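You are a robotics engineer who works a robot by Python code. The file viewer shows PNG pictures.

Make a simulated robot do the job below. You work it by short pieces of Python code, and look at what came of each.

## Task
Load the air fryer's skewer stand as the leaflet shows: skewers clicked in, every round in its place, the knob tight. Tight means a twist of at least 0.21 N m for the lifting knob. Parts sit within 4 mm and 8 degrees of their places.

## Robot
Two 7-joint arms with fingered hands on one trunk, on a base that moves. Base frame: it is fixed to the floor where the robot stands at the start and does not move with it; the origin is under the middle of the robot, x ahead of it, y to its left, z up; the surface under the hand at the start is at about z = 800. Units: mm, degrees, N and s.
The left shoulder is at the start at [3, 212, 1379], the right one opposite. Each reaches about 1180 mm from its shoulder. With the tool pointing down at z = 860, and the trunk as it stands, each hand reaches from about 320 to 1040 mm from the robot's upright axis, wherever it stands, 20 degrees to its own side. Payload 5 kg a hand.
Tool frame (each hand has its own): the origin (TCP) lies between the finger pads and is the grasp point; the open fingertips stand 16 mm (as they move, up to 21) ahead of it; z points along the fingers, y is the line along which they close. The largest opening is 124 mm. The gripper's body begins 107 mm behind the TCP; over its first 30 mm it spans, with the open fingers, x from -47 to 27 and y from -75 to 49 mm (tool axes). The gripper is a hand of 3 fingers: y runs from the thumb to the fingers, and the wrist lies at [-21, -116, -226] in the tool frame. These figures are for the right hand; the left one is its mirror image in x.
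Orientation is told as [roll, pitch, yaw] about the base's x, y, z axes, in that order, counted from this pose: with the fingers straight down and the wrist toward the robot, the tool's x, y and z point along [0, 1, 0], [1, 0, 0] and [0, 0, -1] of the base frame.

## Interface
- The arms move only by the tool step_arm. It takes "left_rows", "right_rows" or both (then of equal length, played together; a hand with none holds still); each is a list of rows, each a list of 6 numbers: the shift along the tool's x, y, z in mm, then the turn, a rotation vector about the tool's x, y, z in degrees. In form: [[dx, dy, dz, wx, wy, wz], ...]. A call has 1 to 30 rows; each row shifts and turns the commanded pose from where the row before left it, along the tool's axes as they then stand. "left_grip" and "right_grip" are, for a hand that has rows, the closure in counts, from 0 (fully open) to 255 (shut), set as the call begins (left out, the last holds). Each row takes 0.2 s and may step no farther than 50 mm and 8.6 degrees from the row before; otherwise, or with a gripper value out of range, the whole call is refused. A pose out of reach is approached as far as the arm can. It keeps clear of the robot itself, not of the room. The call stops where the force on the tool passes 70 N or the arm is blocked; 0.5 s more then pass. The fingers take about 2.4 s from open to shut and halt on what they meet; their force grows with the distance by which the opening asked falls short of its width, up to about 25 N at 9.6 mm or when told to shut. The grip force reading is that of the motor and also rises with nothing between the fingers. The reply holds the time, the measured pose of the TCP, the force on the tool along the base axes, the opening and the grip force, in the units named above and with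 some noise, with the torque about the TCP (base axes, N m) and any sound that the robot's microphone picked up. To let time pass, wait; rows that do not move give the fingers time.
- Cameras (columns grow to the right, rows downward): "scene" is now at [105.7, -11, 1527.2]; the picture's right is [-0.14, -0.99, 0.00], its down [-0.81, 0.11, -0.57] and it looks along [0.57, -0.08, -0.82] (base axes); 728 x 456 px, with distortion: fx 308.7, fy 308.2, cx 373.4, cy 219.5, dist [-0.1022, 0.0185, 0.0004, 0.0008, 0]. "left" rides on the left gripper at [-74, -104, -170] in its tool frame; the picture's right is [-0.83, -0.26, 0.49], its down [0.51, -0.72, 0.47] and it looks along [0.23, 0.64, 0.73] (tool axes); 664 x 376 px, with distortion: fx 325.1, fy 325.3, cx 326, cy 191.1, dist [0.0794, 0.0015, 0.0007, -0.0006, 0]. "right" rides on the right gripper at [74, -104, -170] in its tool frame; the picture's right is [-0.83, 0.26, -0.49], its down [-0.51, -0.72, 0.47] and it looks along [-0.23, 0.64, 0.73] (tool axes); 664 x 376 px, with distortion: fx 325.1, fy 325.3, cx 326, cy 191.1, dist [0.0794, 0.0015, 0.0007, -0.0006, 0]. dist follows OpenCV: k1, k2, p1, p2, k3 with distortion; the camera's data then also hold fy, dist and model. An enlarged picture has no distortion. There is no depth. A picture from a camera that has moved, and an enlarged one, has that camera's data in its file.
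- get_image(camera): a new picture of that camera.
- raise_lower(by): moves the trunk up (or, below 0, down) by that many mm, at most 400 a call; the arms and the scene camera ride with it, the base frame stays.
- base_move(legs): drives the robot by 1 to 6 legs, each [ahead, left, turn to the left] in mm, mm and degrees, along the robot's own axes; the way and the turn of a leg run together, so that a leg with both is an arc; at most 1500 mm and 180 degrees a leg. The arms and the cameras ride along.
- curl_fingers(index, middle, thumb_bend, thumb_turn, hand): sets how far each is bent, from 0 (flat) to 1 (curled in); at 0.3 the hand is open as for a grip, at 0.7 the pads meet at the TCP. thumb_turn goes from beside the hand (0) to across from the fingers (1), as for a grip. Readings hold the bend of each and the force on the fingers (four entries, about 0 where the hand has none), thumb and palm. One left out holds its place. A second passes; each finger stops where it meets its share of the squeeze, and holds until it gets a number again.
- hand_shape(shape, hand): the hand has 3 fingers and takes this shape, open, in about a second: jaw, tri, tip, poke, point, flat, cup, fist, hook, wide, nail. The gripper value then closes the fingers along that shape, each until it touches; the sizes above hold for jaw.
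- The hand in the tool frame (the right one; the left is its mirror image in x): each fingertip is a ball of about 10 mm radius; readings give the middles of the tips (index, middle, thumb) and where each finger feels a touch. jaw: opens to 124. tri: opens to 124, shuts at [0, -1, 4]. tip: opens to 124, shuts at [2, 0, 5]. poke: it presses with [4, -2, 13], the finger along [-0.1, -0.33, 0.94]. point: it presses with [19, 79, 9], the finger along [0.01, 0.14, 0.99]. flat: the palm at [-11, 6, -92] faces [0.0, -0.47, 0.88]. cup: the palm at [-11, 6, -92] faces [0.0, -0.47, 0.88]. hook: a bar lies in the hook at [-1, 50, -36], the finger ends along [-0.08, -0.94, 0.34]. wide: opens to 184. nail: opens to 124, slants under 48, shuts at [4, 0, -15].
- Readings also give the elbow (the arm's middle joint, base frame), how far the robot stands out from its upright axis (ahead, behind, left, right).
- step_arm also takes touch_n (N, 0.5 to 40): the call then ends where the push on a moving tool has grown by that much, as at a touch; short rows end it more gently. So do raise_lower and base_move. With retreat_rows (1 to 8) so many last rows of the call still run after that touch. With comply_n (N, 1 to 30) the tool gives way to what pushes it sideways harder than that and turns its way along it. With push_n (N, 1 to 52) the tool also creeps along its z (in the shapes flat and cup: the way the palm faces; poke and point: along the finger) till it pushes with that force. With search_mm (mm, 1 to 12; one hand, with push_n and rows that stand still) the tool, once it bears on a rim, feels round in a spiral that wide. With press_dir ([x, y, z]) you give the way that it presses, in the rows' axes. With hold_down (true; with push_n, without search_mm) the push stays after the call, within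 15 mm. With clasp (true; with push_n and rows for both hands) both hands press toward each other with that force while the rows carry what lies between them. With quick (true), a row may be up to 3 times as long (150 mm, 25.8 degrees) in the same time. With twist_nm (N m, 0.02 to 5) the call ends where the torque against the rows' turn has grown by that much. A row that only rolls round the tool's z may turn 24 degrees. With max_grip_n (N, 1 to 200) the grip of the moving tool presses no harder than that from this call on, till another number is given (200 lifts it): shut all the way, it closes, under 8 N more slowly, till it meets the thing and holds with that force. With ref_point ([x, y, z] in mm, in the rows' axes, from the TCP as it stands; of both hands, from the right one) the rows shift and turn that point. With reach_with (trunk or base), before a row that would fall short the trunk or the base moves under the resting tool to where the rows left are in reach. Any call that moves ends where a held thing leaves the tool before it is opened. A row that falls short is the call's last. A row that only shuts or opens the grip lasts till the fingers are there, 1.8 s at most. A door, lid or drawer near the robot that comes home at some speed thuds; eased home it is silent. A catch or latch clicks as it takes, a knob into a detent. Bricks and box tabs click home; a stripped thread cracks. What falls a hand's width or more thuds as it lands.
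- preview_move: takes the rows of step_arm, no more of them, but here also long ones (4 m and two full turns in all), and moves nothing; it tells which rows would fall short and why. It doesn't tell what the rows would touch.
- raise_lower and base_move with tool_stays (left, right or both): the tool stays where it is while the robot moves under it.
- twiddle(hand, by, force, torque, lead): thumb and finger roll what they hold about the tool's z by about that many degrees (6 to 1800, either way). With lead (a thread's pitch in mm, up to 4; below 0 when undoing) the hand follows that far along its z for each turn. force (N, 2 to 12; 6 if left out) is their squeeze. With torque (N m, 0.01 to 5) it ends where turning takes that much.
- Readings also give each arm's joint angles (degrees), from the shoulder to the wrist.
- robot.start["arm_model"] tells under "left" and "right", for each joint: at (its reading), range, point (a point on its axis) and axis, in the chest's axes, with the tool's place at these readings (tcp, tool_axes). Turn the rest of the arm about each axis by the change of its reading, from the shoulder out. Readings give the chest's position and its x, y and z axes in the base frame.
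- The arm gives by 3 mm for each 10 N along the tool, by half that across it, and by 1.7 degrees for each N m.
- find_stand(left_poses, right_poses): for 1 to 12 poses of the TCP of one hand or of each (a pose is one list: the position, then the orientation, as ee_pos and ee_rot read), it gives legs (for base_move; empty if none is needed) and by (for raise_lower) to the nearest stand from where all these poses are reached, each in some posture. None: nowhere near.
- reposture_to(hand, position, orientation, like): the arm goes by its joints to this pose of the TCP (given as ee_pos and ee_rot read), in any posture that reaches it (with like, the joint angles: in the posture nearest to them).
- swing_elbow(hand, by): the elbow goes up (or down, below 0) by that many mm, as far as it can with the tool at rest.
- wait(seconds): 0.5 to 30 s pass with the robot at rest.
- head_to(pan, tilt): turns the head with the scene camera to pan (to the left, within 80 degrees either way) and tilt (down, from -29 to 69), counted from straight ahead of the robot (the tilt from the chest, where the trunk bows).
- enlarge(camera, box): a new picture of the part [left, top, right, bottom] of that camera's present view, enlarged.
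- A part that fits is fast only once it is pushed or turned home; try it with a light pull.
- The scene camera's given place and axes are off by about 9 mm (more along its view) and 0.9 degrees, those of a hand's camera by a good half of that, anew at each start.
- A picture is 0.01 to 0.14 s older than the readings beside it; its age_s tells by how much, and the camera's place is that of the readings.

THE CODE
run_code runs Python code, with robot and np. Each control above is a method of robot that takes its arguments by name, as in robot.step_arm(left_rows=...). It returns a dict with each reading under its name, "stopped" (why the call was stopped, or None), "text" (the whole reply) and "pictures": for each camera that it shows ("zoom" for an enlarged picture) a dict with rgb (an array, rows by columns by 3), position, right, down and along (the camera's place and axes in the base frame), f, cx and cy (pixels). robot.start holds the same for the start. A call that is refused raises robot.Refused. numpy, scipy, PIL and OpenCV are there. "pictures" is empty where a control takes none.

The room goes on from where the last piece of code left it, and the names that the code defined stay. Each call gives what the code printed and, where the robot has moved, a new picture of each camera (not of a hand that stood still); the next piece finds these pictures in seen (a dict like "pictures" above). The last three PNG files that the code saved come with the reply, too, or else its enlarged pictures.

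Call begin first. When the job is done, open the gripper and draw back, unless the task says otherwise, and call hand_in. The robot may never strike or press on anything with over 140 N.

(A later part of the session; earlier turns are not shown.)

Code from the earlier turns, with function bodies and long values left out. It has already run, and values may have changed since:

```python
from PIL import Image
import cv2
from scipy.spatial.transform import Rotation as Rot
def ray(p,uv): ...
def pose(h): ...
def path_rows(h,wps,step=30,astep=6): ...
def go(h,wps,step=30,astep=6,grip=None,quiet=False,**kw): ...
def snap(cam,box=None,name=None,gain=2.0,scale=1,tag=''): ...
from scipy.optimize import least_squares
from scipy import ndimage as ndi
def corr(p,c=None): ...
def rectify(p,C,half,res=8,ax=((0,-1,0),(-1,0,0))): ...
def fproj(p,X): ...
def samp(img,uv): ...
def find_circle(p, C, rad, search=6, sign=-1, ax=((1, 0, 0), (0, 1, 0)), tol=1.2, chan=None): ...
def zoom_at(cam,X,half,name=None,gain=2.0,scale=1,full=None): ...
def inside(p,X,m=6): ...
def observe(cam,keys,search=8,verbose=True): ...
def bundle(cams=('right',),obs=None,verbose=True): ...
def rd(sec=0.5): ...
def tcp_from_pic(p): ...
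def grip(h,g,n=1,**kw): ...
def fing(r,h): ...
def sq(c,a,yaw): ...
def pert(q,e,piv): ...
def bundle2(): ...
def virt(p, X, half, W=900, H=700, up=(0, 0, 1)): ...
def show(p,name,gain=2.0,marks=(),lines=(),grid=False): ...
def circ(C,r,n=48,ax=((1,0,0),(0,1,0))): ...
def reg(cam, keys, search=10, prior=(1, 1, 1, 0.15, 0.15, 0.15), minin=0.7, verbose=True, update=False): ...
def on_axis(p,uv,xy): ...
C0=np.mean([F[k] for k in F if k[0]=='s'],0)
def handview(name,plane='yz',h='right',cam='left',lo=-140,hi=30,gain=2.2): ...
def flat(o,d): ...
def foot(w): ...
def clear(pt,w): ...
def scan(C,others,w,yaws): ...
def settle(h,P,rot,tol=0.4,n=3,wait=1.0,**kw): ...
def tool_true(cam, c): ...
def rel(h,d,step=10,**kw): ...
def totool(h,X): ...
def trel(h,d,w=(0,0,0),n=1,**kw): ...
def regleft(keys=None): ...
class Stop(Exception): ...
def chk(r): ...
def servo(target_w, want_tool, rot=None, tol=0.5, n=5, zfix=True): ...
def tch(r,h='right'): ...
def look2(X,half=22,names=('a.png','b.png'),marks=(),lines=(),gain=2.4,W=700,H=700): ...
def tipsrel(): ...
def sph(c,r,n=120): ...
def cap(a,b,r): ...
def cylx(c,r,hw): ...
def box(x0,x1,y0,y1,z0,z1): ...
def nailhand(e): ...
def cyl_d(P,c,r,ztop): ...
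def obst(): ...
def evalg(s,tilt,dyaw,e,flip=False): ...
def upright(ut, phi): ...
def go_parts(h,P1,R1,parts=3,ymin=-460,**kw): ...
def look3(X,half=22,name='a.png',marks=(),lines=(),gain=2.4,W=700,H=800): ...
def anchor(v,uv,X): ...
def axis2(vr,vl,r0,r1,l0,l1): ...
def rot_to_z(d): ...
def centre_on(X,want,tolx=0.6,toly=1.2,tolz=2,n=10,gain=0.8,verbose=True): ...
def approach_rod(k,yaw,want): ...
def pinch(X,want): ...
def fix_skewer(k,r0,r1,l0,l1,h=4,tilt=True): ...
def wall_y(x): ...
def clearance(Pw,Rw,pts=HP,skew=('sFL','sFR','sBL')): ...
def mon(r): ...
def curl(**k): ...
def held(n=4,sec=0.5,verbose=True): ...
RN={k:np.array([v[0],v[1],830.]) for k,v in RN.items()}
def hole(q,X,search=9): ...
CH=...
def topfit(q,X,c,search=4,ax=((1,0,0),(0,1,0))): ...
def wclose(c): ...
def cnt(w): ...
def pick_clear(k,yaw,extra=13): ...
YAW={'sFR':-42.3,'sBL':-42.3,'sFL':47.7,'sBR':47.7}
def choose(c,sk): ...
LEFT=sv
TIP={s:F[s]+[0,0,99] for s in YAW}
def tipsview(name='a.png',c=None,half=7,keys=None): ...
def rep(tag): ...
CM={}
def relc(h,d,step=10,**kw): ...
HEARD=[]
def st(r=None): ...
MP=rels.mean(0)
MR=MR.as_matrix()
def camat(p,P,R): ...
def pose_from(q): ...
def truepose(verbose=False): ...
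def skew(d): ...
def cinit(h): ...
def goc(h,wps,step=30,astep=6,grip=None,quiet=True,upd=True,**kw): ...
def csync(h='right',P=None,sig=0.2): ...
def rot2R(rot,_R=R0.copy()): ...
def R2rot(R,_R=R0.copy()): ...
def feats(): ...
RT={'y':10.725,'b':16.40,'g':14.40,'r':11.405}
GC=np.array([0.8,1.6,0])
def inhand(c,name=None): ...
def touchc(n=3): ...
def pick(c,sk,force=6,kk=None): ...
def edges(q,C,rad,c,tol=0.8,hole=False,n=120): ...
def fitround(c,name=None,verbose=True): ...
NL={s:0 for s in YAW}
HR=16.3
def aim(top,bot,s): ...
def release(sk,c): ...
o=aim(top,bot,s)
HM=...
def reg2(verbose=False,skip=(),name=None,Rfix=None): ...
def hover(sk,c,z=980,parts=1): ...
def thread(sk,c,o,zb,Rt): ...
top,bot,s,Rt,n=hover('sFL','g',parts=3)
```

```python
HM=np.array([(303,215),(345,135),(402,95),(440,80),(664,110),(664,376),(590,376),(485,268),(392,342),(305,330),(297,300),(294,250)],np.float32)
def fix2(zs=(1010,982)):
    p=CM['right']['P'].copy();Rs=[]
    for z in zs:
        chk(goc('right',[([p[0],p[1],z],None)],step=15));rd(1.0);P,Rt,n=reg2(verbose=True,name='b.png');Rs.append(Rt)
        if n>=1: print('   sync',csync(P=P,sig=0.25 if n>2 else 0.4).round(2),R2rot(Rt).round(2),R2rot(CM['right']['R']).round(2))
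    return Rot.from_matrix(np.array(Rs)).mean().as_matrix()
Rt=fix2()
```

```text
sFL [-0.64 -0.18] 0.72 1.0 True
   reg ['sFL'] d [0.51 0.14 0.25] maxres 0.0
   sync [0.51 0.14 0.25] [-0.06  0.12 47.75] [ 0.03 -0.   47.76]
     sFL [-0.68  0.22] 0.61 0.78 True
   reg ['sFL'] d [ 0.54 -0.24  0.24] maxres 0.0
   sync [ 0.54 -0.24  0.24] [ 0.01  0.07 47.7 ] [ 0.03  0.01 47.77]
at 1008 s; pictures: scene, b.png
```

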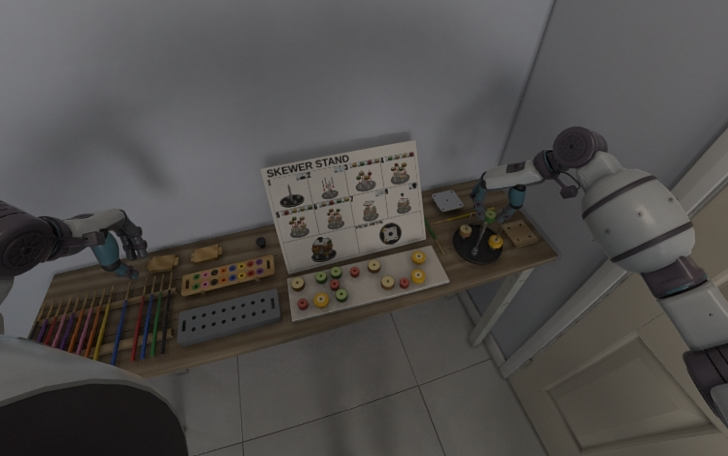

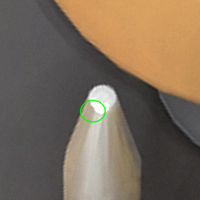

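```python
def find_tip(q,X,search=2.0):
    im=ndi.gaussian_filter(q['rgb'].astype(float).min(2),0.6)
    th=np.linspace(0,2*np.pi,36,endpoint=False);D=np.stack([np.cos(th),np.sin(th),0*th],1)
    g=np.arange(-search,search+.01,0.08);off=np.array([[i,j,0] for i in g for j in g]);P=X+off[:,None,:]
    d=(samp(im,fproj(q,(P+D*0.5).reshape(-1,3)))-samp(im,fproj(q,(P+D*0.92).reshape(-1,3)))).reshape(len(off),-1)
    sc=(np.sign(d)*np.sqrt(np.abs(d))).mean(1);j=sc.argmax()
    w=np.clip(sc-0.93*sc[j],0,None)*(np.linalg.norm(off-off[j],axis=1)<0.4);C=X+(off*w[:,None]).sum(0)/w.sum()
    return C,sc[j],(d[j]>3).mean()
_fc=find_circle
def reg2(verbose=False,skip=(),name=None,Rfix=None):
    full=snap('right');P0=CM['right']['P'];Rr=pose_from(corr(full))[1] if Rfix is None else Rfix;ob=[];ims=[];sr=.08 if Rfix is None else 0.03
    for k_,X,rad0,sg,se,tol in feats():
        if k_ in skip: continue
        if (X-camat(full,P0,Rr)['position'])@(Rr@MR[:,2])<30: continue
        uv=fproj(camat(full,P0,Rr),X)[0]
        if not(8<uv[0]<656 and 8<uv[1]<368): continue
        if cv2.pointPolygonTest(HM,(float(uv[0]),float(uv[1])),False)>0: continue
        z=zoom_at('right',X,9,full=full)
        if z is None: continue
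        q=camat(z,P0,Rr)
        try:
            if k_[0]=='s': C,sc,inl=find_tip(q,X);rad=0.7;ok=sc>3.5 and inl>0.75
            else: C,rad,inl=find_circle(q,X,rad0,search=se,sign=sg,tol=tol);sc=rad;ok=inl>0.6 and abs(rad-rad0)<0.15
        except Exception: continue
        if verbose: print('    ',k_,(C-X)[:2].round(2),round(sc,2),round(inl,2),ok)
        if name: ims.append(show(virt(q,X,5,W=200,H=200),None,2.2,lines=[circ(C,rad)] if ok else []))
        if ok: ob.append((k_,X,z,fproj(q,C)[0]))
    def mk(x): return P0+x[:3],Rot.from_rotvec(np.radians(x[3:])).as_matrix()@Rr
    def res(x):
        P,R=mk(x);return np.concatenate([(fproj(camat(z,P,R),X)[0]-uv)/z['f']*np.linalg.norm(X-z['position'])/0.07 for k_,X,z,uv in ob]+[x/np.array([.8,.8,.6,sr,sr,sr])])
    s=least_squares(res,np.zeros(6),loss='soft_l1',f_scale=2);P,R=mk(s.x)
    if name and ims: Image.fromarray(np.hstack(ims)).save(name)
    print('   reg',[o[0] for o in ob],'d',s.x[:3].round(2),'maxres',round(float(np.abs(s.fun[:-6]).max()*.07),2) if ob else None)
    return P,R,len(ob)
P,_,n=reg2(True,name='b.png',Rfix=Rt);csync(P=P,sig=0.2)
o=aim(top,bot,s);print(o)
thread('sFL','g',o,bot[2],Rt);fitround('g','a.png')
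```

```text
sFL [ 0.3  -0.18] 8.16 1.0 True
   reg ['sFL'] d [-0.26  0.19 -0.06] maxres 0.0
[-1.05 -0.    0.  ]
   reg ['sFR'] d [0.57 0.11 0.19] maxres 0.0
   through: F [0.08, 0.21, 0.04]
   reg ['sFR', 'sBR'] d [ 0.3   0.14 -0.06] maxres 0.03
   low: F [0.05, 0.12, 0.02]
   seat: stop True z -0.3 F [-0.23, 0.02, 0.72] []
   round top [-1.29  0.66  0.93] tilt deg [-1.5 -1.9] bottom [-1.73  0.11 17.23] hole r 3.88 n 55 39 inl 1.0
at 1021 s; pictures: scene, right, b.png, a.png
```

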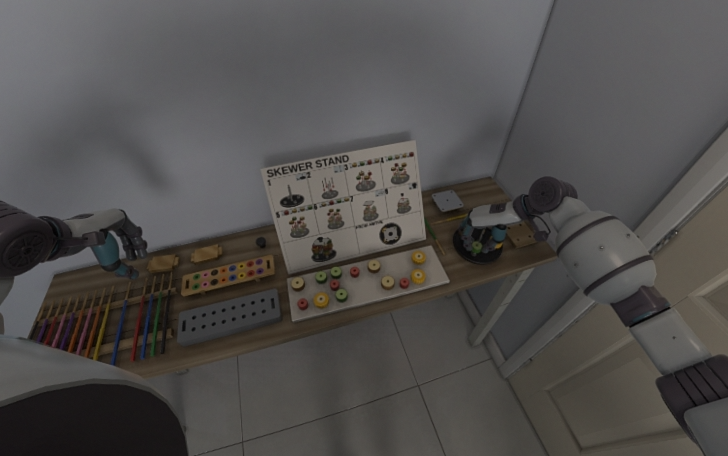

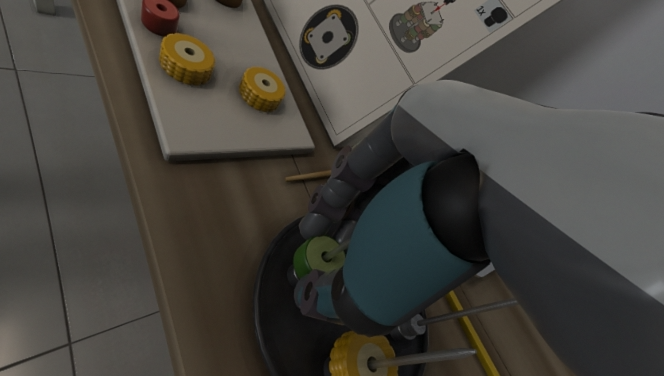

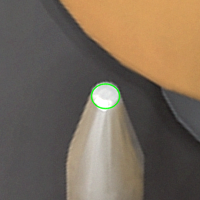

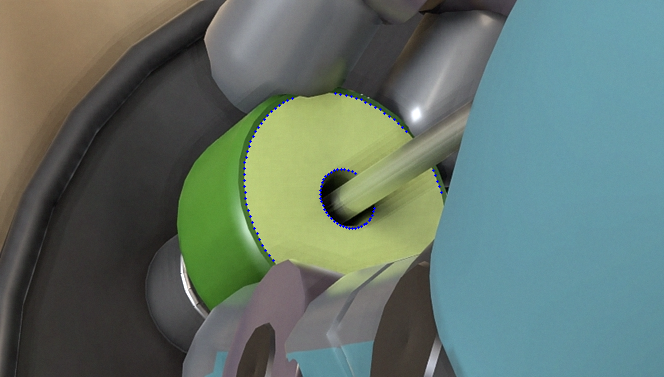

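```python
def hover(sk,c,z=983,parts=1,ymin=-475):
    R=rot2R([0,0,YAW[sk]]);P=TIP[sk]-R@GC;p0=CM['right']['P'];Ra=CM['right']['R']
    p1=np.array([p0[0],p0[1],max(p0[2],965)]);p2=np.array([P[0],P[1],z]);rv=Rot.from_matrix(Ra.T@R).as_rotvec()
    for i in range(1,parts+1):
        f=i/parts;r=chk(goc('right',([(p1,None)] if i==1 else [])+[(p1+(p2-p1)*f,Ra@Rot.from_rotvec(rv*f).as_matrix() if i<parts else R)],step=25,astep=7))
        if i==parts or r['right_elbow'][1]<-400: print('   elbow',r['right_elbow'],r['right_joint angles'])
        if r['right_elbow'][1]<ymin: raise Stop('elbow near wall')
    s=touchc();top,bot=fitround(c,'a.png');P,Rt,n=reg2(name='b.png')
    if n>=1: print('   sync',csync(P=P,sig=0.2 if n>2 else 0.3).round(2),R2rot(Rt).round(2),R2rot(CM['right']['R']).round(2))
    return top,bot,s,Rt,n
release('sFL','g')
k=pick('r','sBR');top,bot,s,Rt,n=hover('sBR','r',parts=4)
```

```text
pick r1 10 9.7
   seen [ 1.17 -0.31  0.4 ] 0.78
   elbow [106.6, -402.9, 1126.5] [55.0, 32.8, -35.8, 75.3, 77.5, -80.3, -50.8]
   touch centre [ 0.63  0.9  12.03] z [5.2 5.  4. ] ff [3.5 2.2 4.4]
   round top [0.69 1.75 1.12] tilt deg [-2.5 -0.5] bottom [-0.02  1.62 17.42] hole r 3.86 n 66 44 inl 0.96
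   reg ['sFR', 'sBL', 'sFL', 'sBR'] d [ 0.44  1.01 -0.07] maxres 0.03
   sync [ 0.44  1.01 -0.07] [ 0.11  0.07 47.75] [ 0.02 -0.01 47.72]
at 1047 s; pictures: scene, right, a.png, b.png
```

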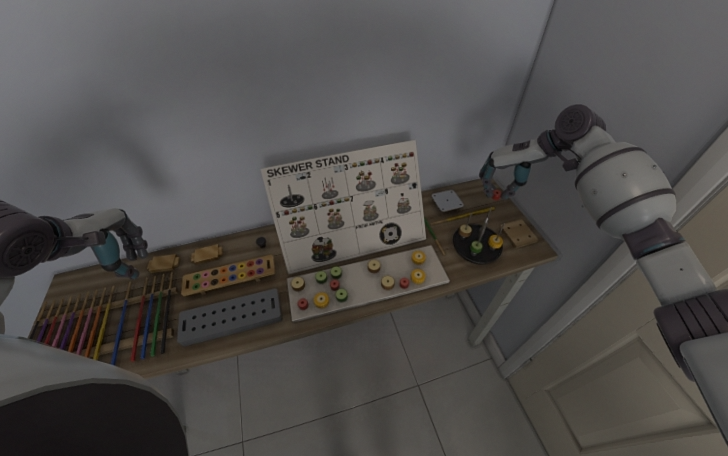

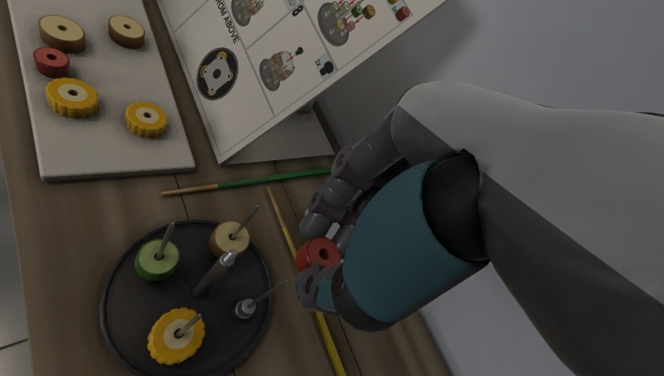

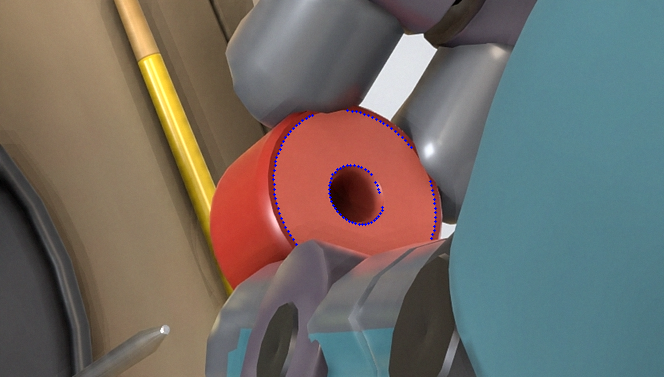

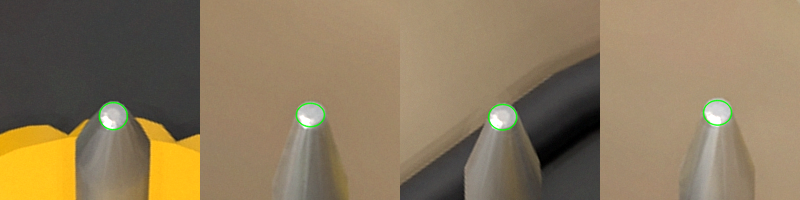

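```python
def hover(sk,c,z=983,parts=1,ymin=-475):
    R=rot2R([0,0,YAW[sk]]);P=TIP[sk]-R@GC;p0=CM['right']['P'];Ra=CM['right']['R']
    p1=np.array([p0[0],p0[1],max(p0[2],965)]);p2=np.array([P[0],P[1],z]);rv=Rot.from_matrix(Ra.T@R).as_rotvec()
    for i in range(1,parts+1):
        f=i/parts;r=chk(goc('right',([(p1,None)] if i==1 else [])+[(p1+(p2-p1)*f,Ra@Rot.from_rotvec(rv*f).as_matrix() if i<parts else R)],step=25,astep=7))
        if i==parts: print('   elbow',r['right_elbow'])
        if r['right_elbow'][1]<ymin: raise Stop('elbow near wall')
    s=touchc();top,bot=fitround(c,'a.png');P,Rt,n=reg2(name='b.png')
    if n<1: raise Stop('no fix')
    CM['right']['C'][:3,:3]+=np.eye(3)*0.6;csync(P=P,sig=0.2)
    return top,bot,s,Rt,n
def thread(sk,c,o,zb,Rt):
    n0=len(HEARD);o=o.copy();t0,b0=fitround(c,verbose=False)
    def tg(z):
        P=TIP[sk]-Rt@o;return [P[0],P[1],z]
    def refix(skip=()):
        P,_,n=reg2(Rfix=Rt,skip=skip)
        if n>=2: CM['right']['C'][:3,:3]+=np.eye(3)*0.05;csync(P=P,sig=0.25)
    chk(goc('right',[(tg(923.3+zb+6),None)],step=12,touch_n=2.5,upd=False));rd(0.9);refix((sk,))
    t1,b1=fitround(c,verbose=False);d=(t1+b1-t0-b0)/2
    if np.linalg.norm(d)>2: raise Stop('round moved in hand %s'%d)
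    o[:2]+=d[:2]
    chk(goc('right',[(tg(923.3+zb+3),None),(tg(923.3+zb-22),None)],step=2,touch_n=2.5,upd=False));r=rd(0.7);Ft=r['right_mean force']
    refix((sk,));zs=836.3+NL[sk]*HR+zb;Fl=None
    if CM['right']['P'][2]>zs+5:
        chk(goc('right',[(tg(zs+3),None)],step=4,touch_n=2.5,upd=False));r=rd(0.6);Fl=r['right_mean force']
    popped=any('pop' in h for _,h in HEARD[n0:])
    r=goc('right',[(tg(zs-(6 if popped else 2.5)),None)],step=0.8,touch_n=4 if popped else 2.0,upd=False);r2=rd(0.5)
    print('   creep',d.round(2),'F',Ft,Fl,'seat: stop',bool(r['stopped']),'z',round(CM['right']['P'][2]-zs,1),'F',r2['right_mean force'],HEARD[n0:])
    if abs(CM['right']['P'][2]-zs)>4 or (popped and HEARD[-1][1]!='snap'): raise Stop('check seat')
P,Rt,n=reg2();CM['right']['C'][:3,:3]+=np.eye(3)*0.6;csync(P=P)
o=aim(top,bot,s);print(o)
thread('sBR','r',o,bot[2],Rt);fitround('r','a.png');release('sBR','r');rd(0.8)
p=zoom_at('scene',np.array([C0[0],C0[1],860]),75,name='b.png',gain=2.0,scale=1)
```

```text
reg ['sFR', 'sBL', 'sFL', 'sBR'] d [ 0.11  0.31 -0.06] maxres 0.03
[0.41 1.49 0.  ]
   reg ['sFR', 'sBL', 'sFL'] d [-0.21 -0.51  0.12] maxres 0.04
   reg ['sFR', 'sBL', 'sFL'] d [0.65 0.2  0.52] maxres 0.04
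   creep [0.04 0.22 0.17] F [0.14, 0.28, -0.2] [-0.04, -0.19, -0.07] seat: stop True z -1.6 F [0.99, -0.55, 1.18] []
   round top [ 1.81  0.17 -1.93] tilt deg [-0.7 -2.1] bottom [ 1.61 -0.42 14.37] hole r 3.84 n 48 34 inl 0.92
at 1066 s; pictures: scene, right, a.png, b.png
```

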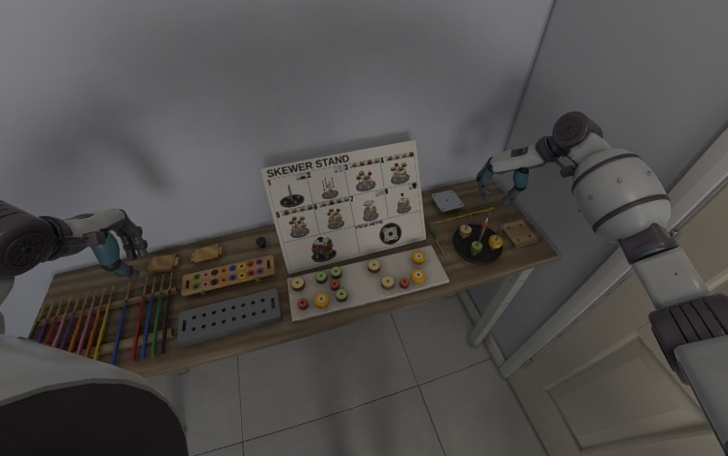

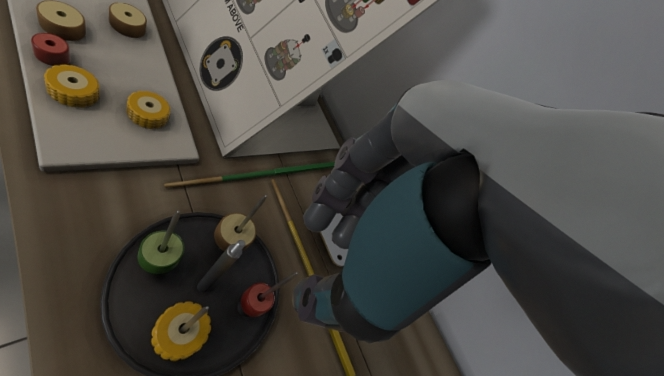

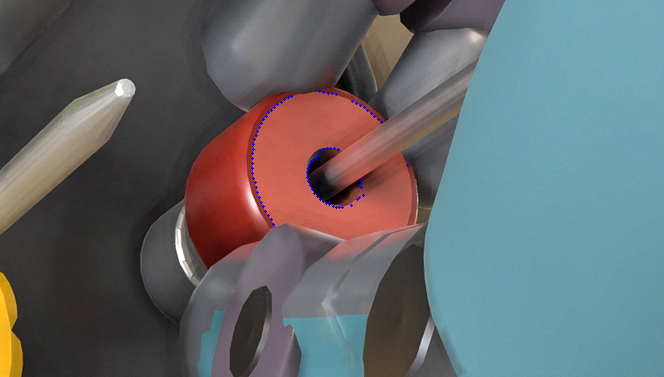

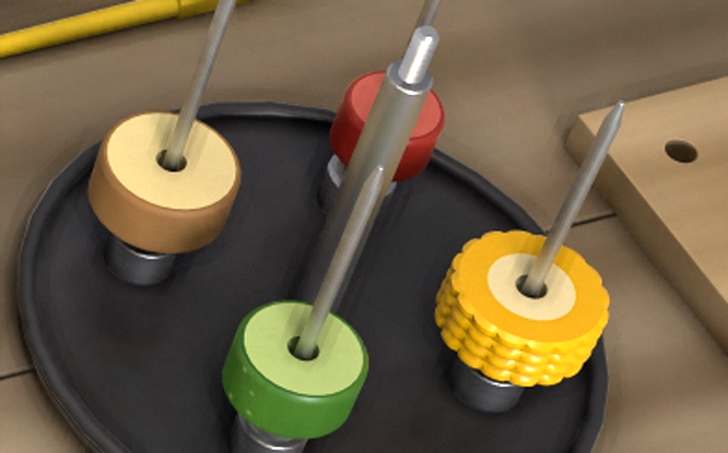

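```python
def thread(sk,c,o,zb,Rt):
    n0=len(HEARD);o=o.copy();t0,b0=fitround(c,verbose=False)
    def tg(z):
        P=TIP[sk]-Rt@o;return [P[0],P[1],z]
    def refix(skip=()):
        P,_,n=reg2(Rfix=Rt,skip=skip)
        if n>=2: CM['right']['C'][:3,:3]+=np.eye(3)*0.02;csync(P=P,sig=0.35)
    chk(goc('right',[(tg(923.3+zb+6),None)],step=12,touch_n=2.5,upd=False));rd(0.9);refix((sk,))
    t1,b1=fitround(c,verbose=False);d=(t1+b1-t0-b0)/2
    if np.linalg.norm(d)>2: raise Stop('round moved in hand %s'%d)
    o[:2]+=d[:2];zs=836.3+NL[sk]*HR+max(zb,16)
    chk(goc('right',[(tg(923.3+zb+3),None),(tg(923.3+zb-16),None)],step=2,touch_n=2.5,upd=False));r=rd(0.7);Ft=r['right_mean force']
    refix((sk,))
    chk(goc('right',[(tg(zs+2.2),None)],step=4,touch_n=2.5,upd=False));r=rd(0.6);Fl=r['right_mean force']
    popped=any('pop' in h for _,h in HEARD[n0:])
    print('   creep',d.round(2),'F',Ft,Fl,HEARD[n0:])
    if popped:
        r=goc('right',[(tg(zs-6),None)],step=0.8,touch_n=4,upd=False);r2=rd(0.5)
        if HEARD[-1][1]!='snap': raise Stop('check seat')
def do(c,sk):
    n0=len(HEARD);k=pick(c,sk);top,bot,s,Rt,n=hover(sk,c,parts=2 if YAW[sk]>0 else 1)
    if s is None or np.linalg.norm(s[:2]-(top+bot)[:2]/2)>1.8 or np.linalg.norm((top-bot)[:2])>1.8: raise Stop('grip odd')
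    thread(sk,c,aim(top,bot,s),bot[2],Rt);release(sk,c)
    if HEARD[n0:]: raise Stop('sounds %s'%HEARD[n0:])
def standpic(name='b.png'):
    rd(0.8);return zoom_at('scene',np.array([C0[0],C0[1],865]),75,name=name,gain=2.0,scale=1)
do('g','sFR');do('r','sBL');p=standpic()
```

```text
pick g2 30 3.4
   seen [1.27 0.92 0.27] 0.79
   elbow [34.6, -342.9, 1027.2]
   touch centre [-0.75  2.1  14.91] z [4.9 3.9 4. ] ff [2.7 2.8 4.8]
   round top [-0.11  2.42  0.02] tilt deg [-0.8 -2.3] bottom [-0.35  1.76 16.32] hole r 3.85 n 70 47 inl 0.97
   reg ['sFR', 'sBL', 'sFL', 'sBR', 'pBL', 'pBR', 'pFL', 'pFR'] d [-0.26  0.02  0.41] maxres 0.06
   reg ['sBL', 'sFL', 'sBR', 'pBL', 'pBR', 'pFL', 'pFR', 'pC'] d [-1.02  0.1   0.33] maxres 0.05
   reg ['sBL', 'sFL', 'sBR', 'pBL', 'pBR', 'pFL', 'pFR', 'pC'] d [-0.24  0.21 -0.64] maxres 0.07
   HEARD 1095.7 pop
   creep [ 0.02 -0.06 -0.08] F [-0.1, 0.08, -0.17] [-0.12, -0.08, -0.42] [(1095.7, 'pop')]
   HEARD 1098.6 snap
Traceback (most recent call last):
  File "code136", line 28, in <module>
    do('g','sFR');do('r','sBL');p=standpic()
    ~~^^^^^^^^^^^
  File "code136", line 25, in do
    if HEARD[n0:]: raise Stop('sounds %s'%HEARD[n0:])
                   ^^^^^^^^^^^^^^^^^^^^^^^^^^^^^^^^^^
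Stop: sounds [(1095.7, 'pop'), (1098.6, 'snap')]
at 1104 s; pictures: scene, right, a.png, b.png
```

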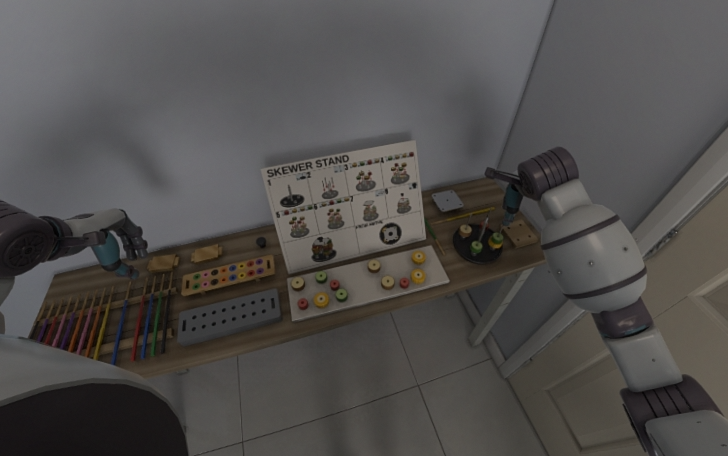

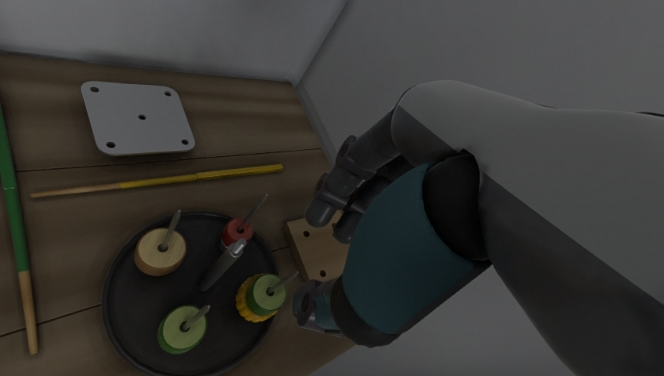

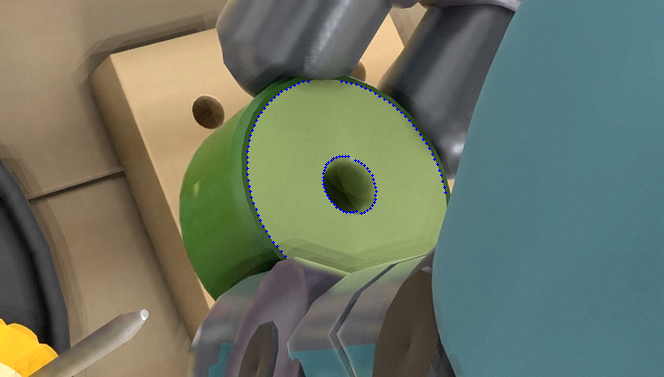

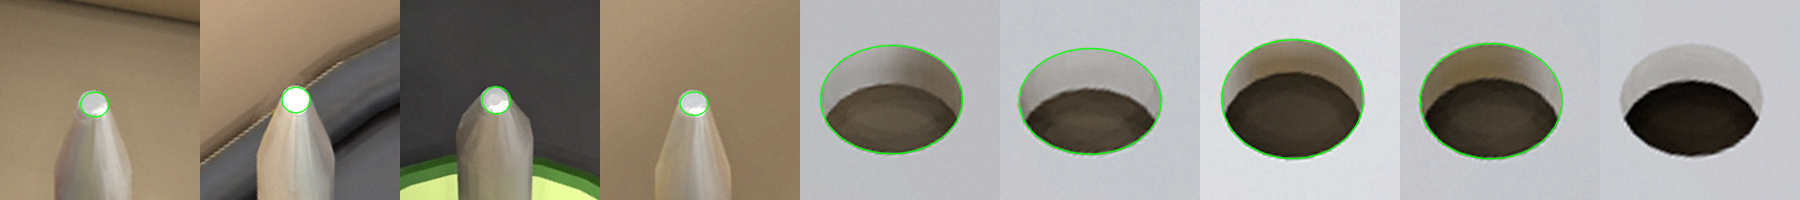

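```python
def thread(sk,c,o,zb,Rt,depth=5.0):
    n0=len(HEARD);o=o.copy();t0,b0=fitround(c,verbose=False)
    def tg(z):
        P=TIP[sk]-Rt@o;return [P[0],P[1],z]
    chk(goc('right',[(tg(923.3+zb+4),None)],step=12,touch_n=2.5,upd=False));rd(0.9)
    P,_,n=reg2(Rfix=Rt,skip=(sk,))
    if n>=2: CM['right']['C'][:3,:3]+=np.eye(3)*0.1;csync(P=P,sig=0.3)
    t1,b1=fitround(c,verbose=False);d=(t1+b1-t0-b0)/2
    if np.linalg.norm(d)>2: raise Stop('round moved in hand %s'%d)
    o[:2]+=d[:2]
    chk(goc('right',[(tg(923.3+zb+2),None),(tg(923.3+zb-depth),None)],step=1.5,touch_n=2.5,upd=False));r=rd(0.6)
    print('   creep',d.round(2),'F',r['right_mean force'],HEARD[n0:])
    if HEARD[n0:]: raise Stop('sound')
def release(sk,c):
    r=grip('right',cnt(wclose(c)+11),4);rd(0.5)
    p=CM['right']['P'];chk(goc('right',[([p[0],p[1],968],None)],step=10,max_grip_n=200));NL[sk]+=1
def do(c,sk):
    n0=len(HEARD);k=pick(c,sk);top,bot,s,Rt,n=hover(sk,c,parts=2 if YAW[sk]>0 else 1)
    if s is None or np.linalg.norm(s[:2]-(top+bot)[:2]/2)>1.8 or np.linalg.norm((top-bot)[:2])>1.8: raise Stop('grip odd')
    o=aim(top,bot,s)+(bot-top)*[.3,.3,0]
    thread(sk,c,o,bot[2],Rt);release(sk,c)
    if HEARD[n0:]: raise Stop('sounds %s'%HEARD[n0:])
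print(NL,sorted(LEFT))
do('r','sBL');p=standpic()
```

```text
{'sFR': 2, 'sBL': 1, 'sFL': 1, 'sBR': 1} ['b1', 'b2', 'b3', 'g1', 'g3', 'r2', 'r3', 'r4', 'y2', 'y3', 'y4']
pick r3 5 8.0
   seen [ 0.66 -0.3   0.18] 0.75
   elbow [102.3, -323.1, 1033.7]
   touch centre [-0.49  0.9  11.79] z [4.9 5.  3.9] ff [0.8 3.3 3.9]
   round top [-0.04  1.05 -0.07] tilt deg [ 0.1 -2.3] bottom [-0.02  0.41 16.23] hole r 3.86 n 53 48 inl 0.88
   reg ['sBL', 'pBL', 'pBR', 'pFL', 'pFR'] d [ 0.05 -0.17 -0.27] maxres 0.03
   reg ['sFL', 'pBL', 'pBR', 'pFL', 'pFR'] d [0.77 0.03 0.71] maxres 0.03
   creep [0.23 0.17 0.15] F [0.24, -0.11, -0.13] []
at 1135 s; pictures: scene, right, a.png, b.png
```

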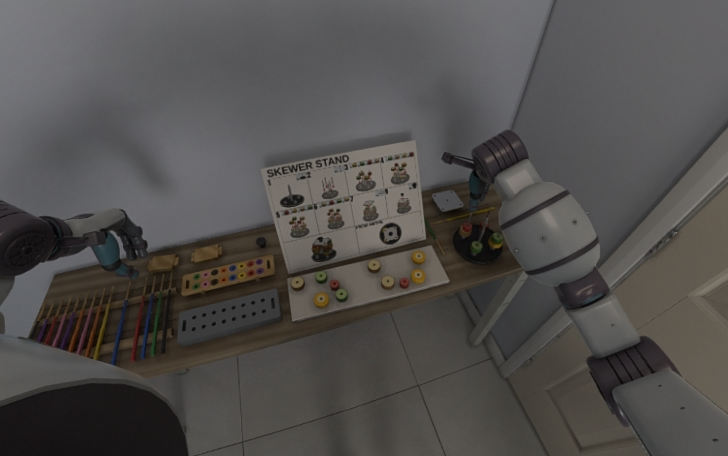

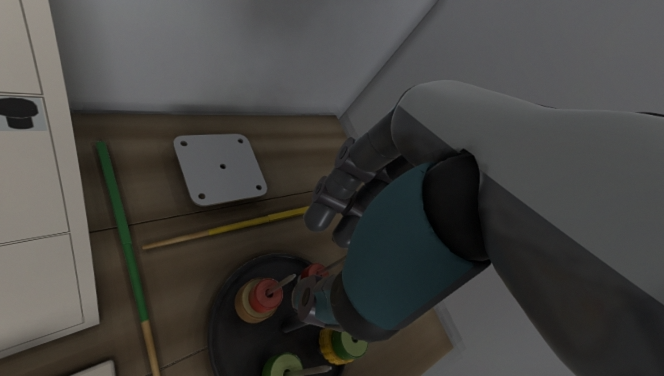

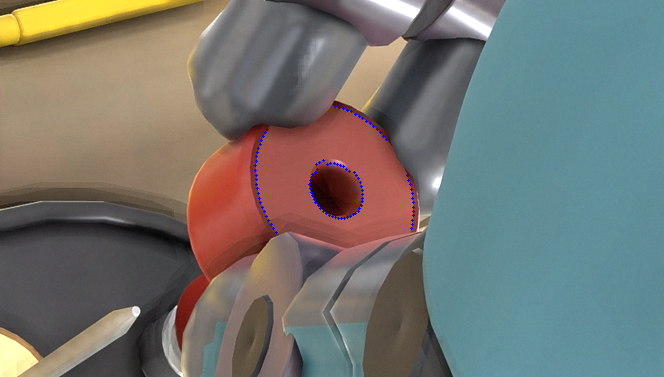

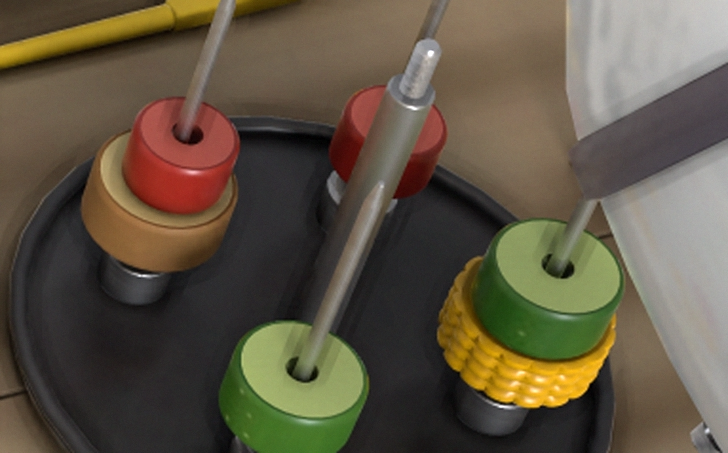

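```python
do('b','sFL');do('y','sBR');p=standpic()
```

```text
pick b1 45 13.2
   seen [1.45 0.21 0.46] 0.82
   elbow [40.2, -419.1, 1112.7]
   touch centre [ 0.88  1.37 17.24] z [5.  5.3 3.7] ff [2.9 3.  5.7]
   round top [ 1.22  2.43 -0.55] tilt deg [-0.9 -0.4] bottom [ 0.96  2.33 15.75] hole r 3.86 n 65 37 inl 0.97
   reg ['sFL'] d [ 1.2  -0.42  0.26] maxres 0.01
   reg ['sFR'] d [-0.13  0.95 -0.13] maxres 0.0
   creep [-0.27 -0.04  0.37] F [0.04, -0.07, -0.36] []
pick y2 45 28.7
   seen [ 0.97 -1.41  1.78] 1.0
   elbow [108.6, -406.6, 1138.0]
   touch centre [ 3.17  1.48 18.57] z [5.  3.5 2.9] ff [3.9 1.4 5.4]
   round top [2.13 1.27 0.2 ] tilt deg [-0.3 -0.1] bottom [ 2.05  1.23 16.5 ] hole r 3.86 n 120 34 inl 1.0
   reg ['sFR', 'sBL', 'sFL', 'sBR'] d [-0.09  0.66  0.13] maxres 0.04
   reg ['sFR', 'sBL', 'sFL'] d [-0.02  0.37 -0.02] maxres 0.01
   creep [-0.37 -0.37  0.03] F [-0.02, -0.01, -0.28] []
at 1191 s; pictures: scene, right, a.png, b.png
```

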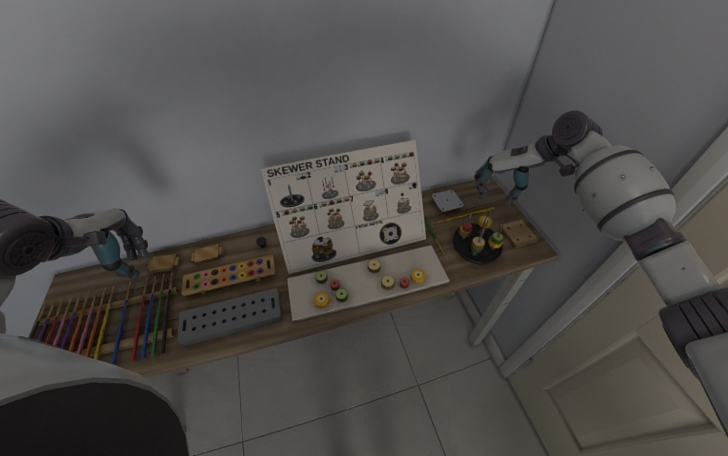

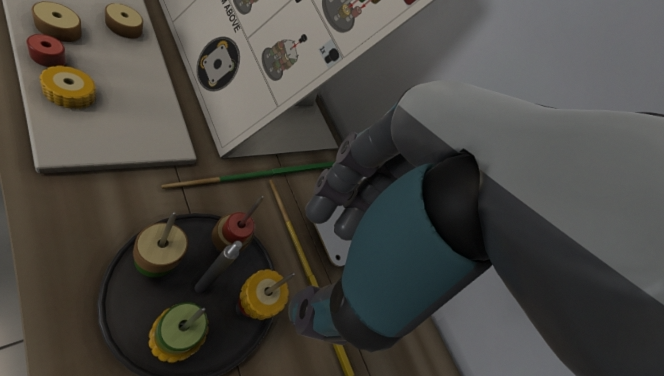

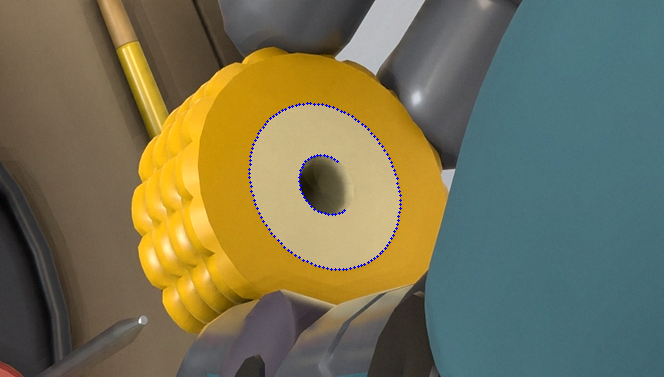

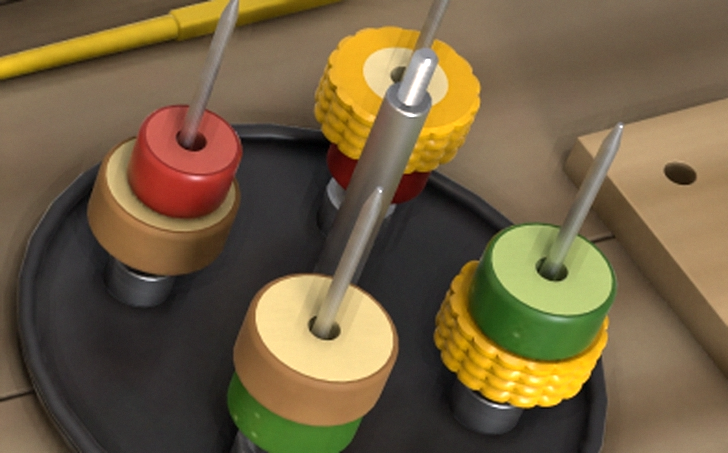

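```python
do('y','sFL');do('b','sBR');p=standpic()
```

```text
pick y4 35 9.3
   seen [1.22 0.04 0.55] 1.0
   elbow [37.3, -424.7, 1115.9]
   touch centre [-1.74  1.39 18.42] z [4.8 5.  4.1] ff [3.1 2.4 5.2]
   round top [-0.14  1.53 -0.54] tilt deg [ 0.1 -0.2] bottom [-0.1   1.48 15.76] hole r 3.86 n 120 35 inl 1.0
   reg ['sFL'] d [0.57 0.48 0.19] maxres 0.0
   reg ['sFR'] d [ 0.16 -0.46  0.1 ] maxres 0.0
   creep [-0.    0.02  0.03] F [0.21, 0.1, 0.07] []
pick b2 -20 10.3
   seen [1.75 0.1  0.89] 0.86
   elbow [103.7, -410.4, 1137.4]
   touch centre [-0.71  1.6  16.97] z [4.7 4.9 3.7] ff [2.5 3.2 5.3]
   round top [0.17 1.19 0.11] tilt deg [ 0.9 -0.1] bottom [ 0.41  1.15 16.41] hole r 3.87 n 69 38 inl 0.99
   reg ['sFR', 'sBL', 'sFL', 'sBR'] d [ 0.35  0.36 -0.6 ] maxres 0.03
   reg ['sFR', 'sBL', 'sFL'] d [-0.2   0.47  0.53] maxres 0.02
   creep [-0.62 -0.3  -0.25] F [0.12, -0.54, -0.04] []
at 1248 s; pictures: scene, right, a.png, b.png
```

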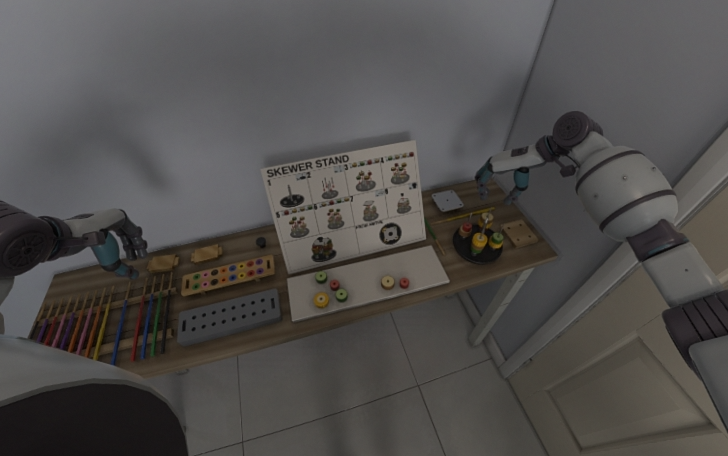

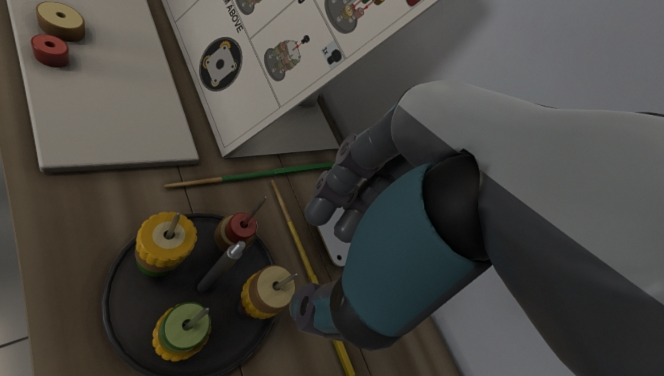

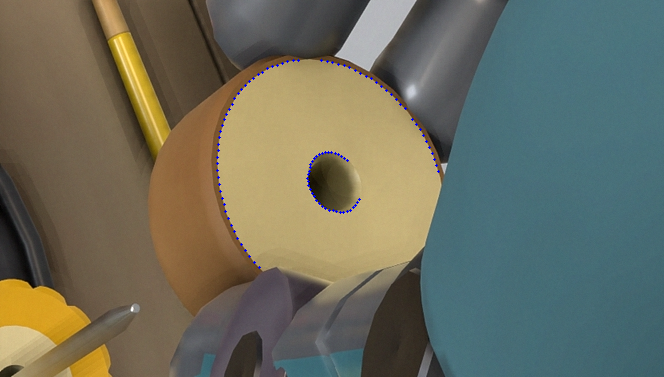

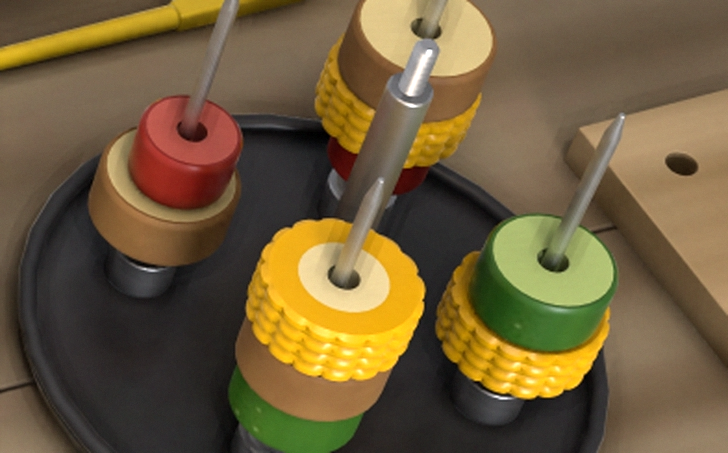

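```python
def standpic(name='b.png'):
    rd(0.8);return zoom_at('scene',np.array([C0[0],C0[1],870]),95,name=name,gain=2.0,scale=1)
do('r','sFR');do('g','sBL');p=standpic()
```

```text
pick r4 -40 13.8
   seen [-0.43 -0.68  1.48] 0.74
   elbow [30.1, -373.3, 1048.5]
   touch centre [ 1.94  2.64 12.78] z [5. 4. 3.] ff [3.9 1.7 5.2]
   round top [1.19 3.88 1.41] tilt deg [-2.1 -2. ] bottom [ 0.6   3.32 17.71] hole r 3.86 n 83 48 inl 0.94
   reg ['sFR', 'sBL', 'sFL', 'sBR', 'pBL', 'pBR', 'pFL', 'pFR'] d [-0.22  0.32  0.06] maxres 0.04
   reg ['sBL', 'sFL', 'sBR', 'pBL', 'pBR', 'pFL', 'pFR', 'pC'] d [ 0.72 -0.71  0.21] maxres 0.04
   creep [ 0.01 -0.   -0.03] F [0.11, -0.38, -0.09] []
pick g1 -40 10.1
   seen [1.1  0.43 0.76] 0.83
   elbow [94.3, -389.9, 1104.1]
   touch centre [ 2.8   1.   15.42] z [5.  3.9 2.8] ff [3.7 0.9 4.6]
   round top [2.29 2.31 1.25] tilt deg [-2.  -1.9] bottom [ 1.71  1.77 17.55] hole r 3.86 n 78 48 inl 0.88
   reg ['sBL', 'pBL', 'pBR', 'pFL', 'pFR'] d [ 0.07 -0.26 -0.23] maxres 0.02
   reg ['sFL', 'pBL', 'pBR', 'pFL', 'pFR'] d [-0.78 -0.45  0.66] maxres 0.02
   creep [ 0.05 -0.31  0.56] F [-0.11, 0.37, -0.13] []
at 1305 s; pictures: scene, right, a.png, b.png
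```

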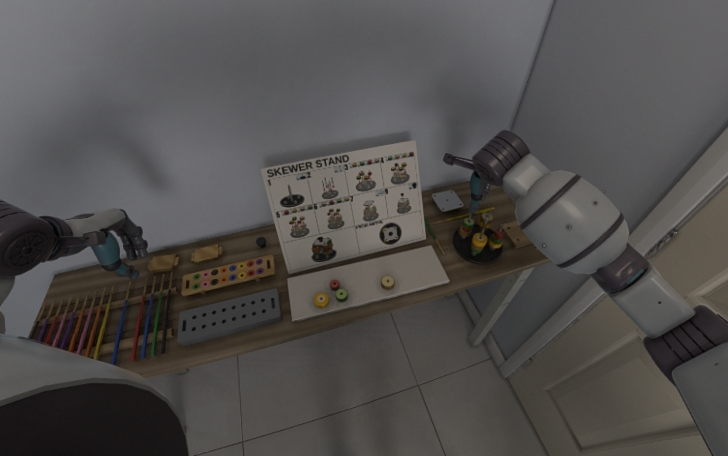

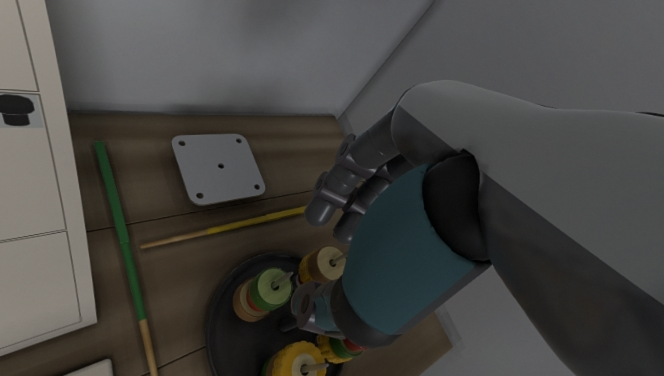

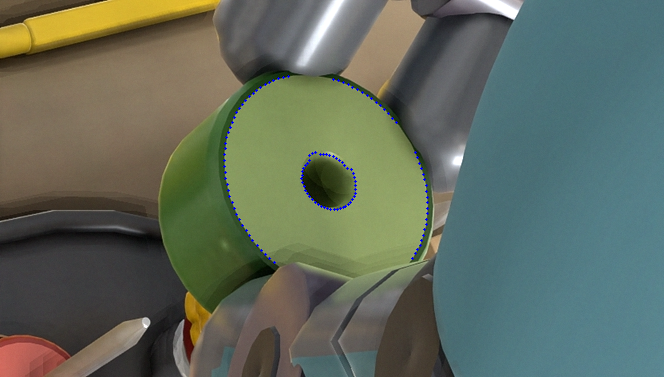

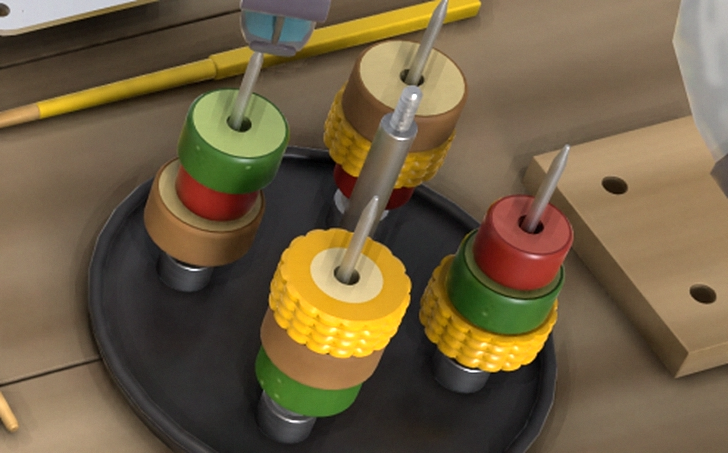

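```python
do('y','sBL');do('b','sFR');p=standpic()
```

```text
pick y3 10 11.0
   seen [ 0.14 -0.7   0.34] 1.0
   HEARD 1320.0 thud
Traceback (most recent call last):
  File "code141", line 2, in <module>
    do('y','sBL');do('b','sFR');p=standpic()
    ~~^^^^^^^^^^^
  File "code137", line 19, in do
    n0=len(HEARD);k=pick(c,sk);top,bot,s,Rt,n=hover(sk,c,parts=2 if YAW[sk]>0 else 1)
                                              ~~~~~^^^^^^^^^^^^^^^^^^^^^^^^^^^^^^^^^^
  File "code135", line 6, in hover
    f=i/parts;r=chk(goc('right',([(p1,None)] if i==1 else [])+[(p1+(p2-p1)*f,Ra@Rot.from_rotvec(rv*f).as_matrix() if i<parts else R)],step=25,astep=7))
                ~~~^^^^^^^^^^^^^^^^^^^^^^^^^^^^^^^^^^^^^^^^^^^^^^^^^^^^^^^^^^^^^^^^^^^^^^^^^^^^^^^^^^^^^^^^^^^^^^^^^^^^^^^^^^^^^^^^^^^^^^^^^^^^^^^^^^^^
  File "code37", line 3, in chk
    if r['stopped']: raise Stop(r['stopped'])
                     ^^^^^^^^^^^^^^^^^^^^^^^^
Stop: stopped in row 4 (right hand): the held thing left the tool; the commanded pose is now the measured one
at 1320 s; pictures: scene, right, 3508_zoom.png
```

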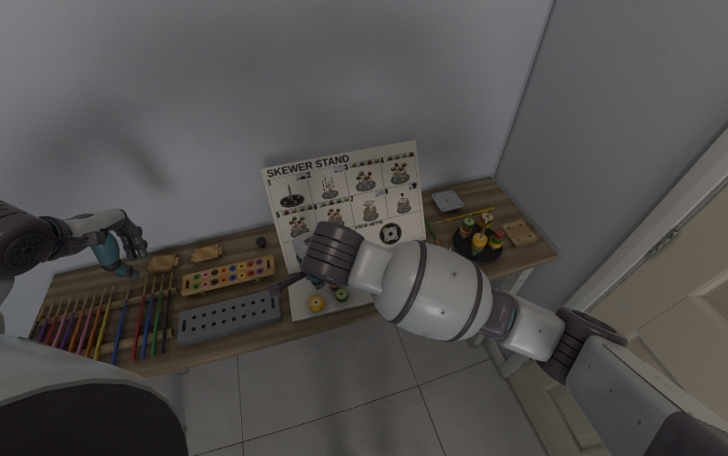

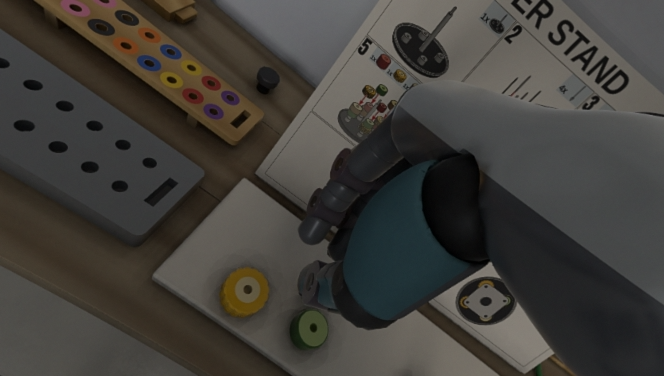

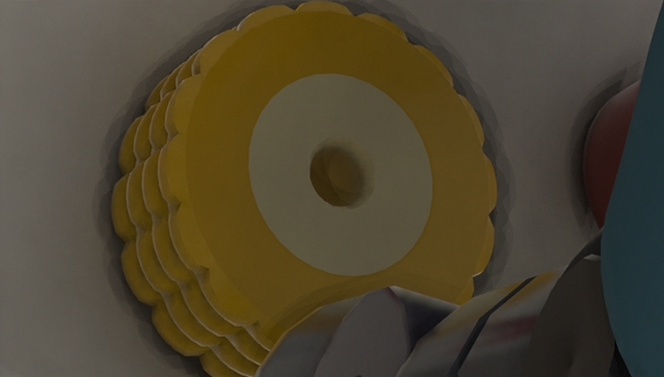

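```python
r=st();tch(r);print(r['right_ee_pos'],r['right_ee_rot'])
r=grip('right',cnt(48),4,max_grip_n=200);cinit('right')
chk(goc('right',[([520,70,960],[0,0,0])],step=20));rd(1.2)
full=snap('right');q=camat(full,CM['right']['P'],CM['right']['R'])
show(q,'a.png',2.2,marks=[RN[k_] for k_ in ('y3','r2','g3')])
print(sorted(LEFT))
```

```text
t 1320.0 stopped in row 4 (right hand): the held thing left the tool; the commanded pose is now the measured one ff [0.0, 0.0, 0.0, 0.1, 0.1, 0.1] tips [[11.8, 19.6, 4.2], [-11.9, 17.5, 5.2], [-0.6, -20.6, 2.5]] touch None F None thud
[496.6, 153.3, 934.1] [0.1, -0.2, 9.9]
['b3', 'g3', 'r2']
at 1325 s; pictures: scene, right, a.png
```

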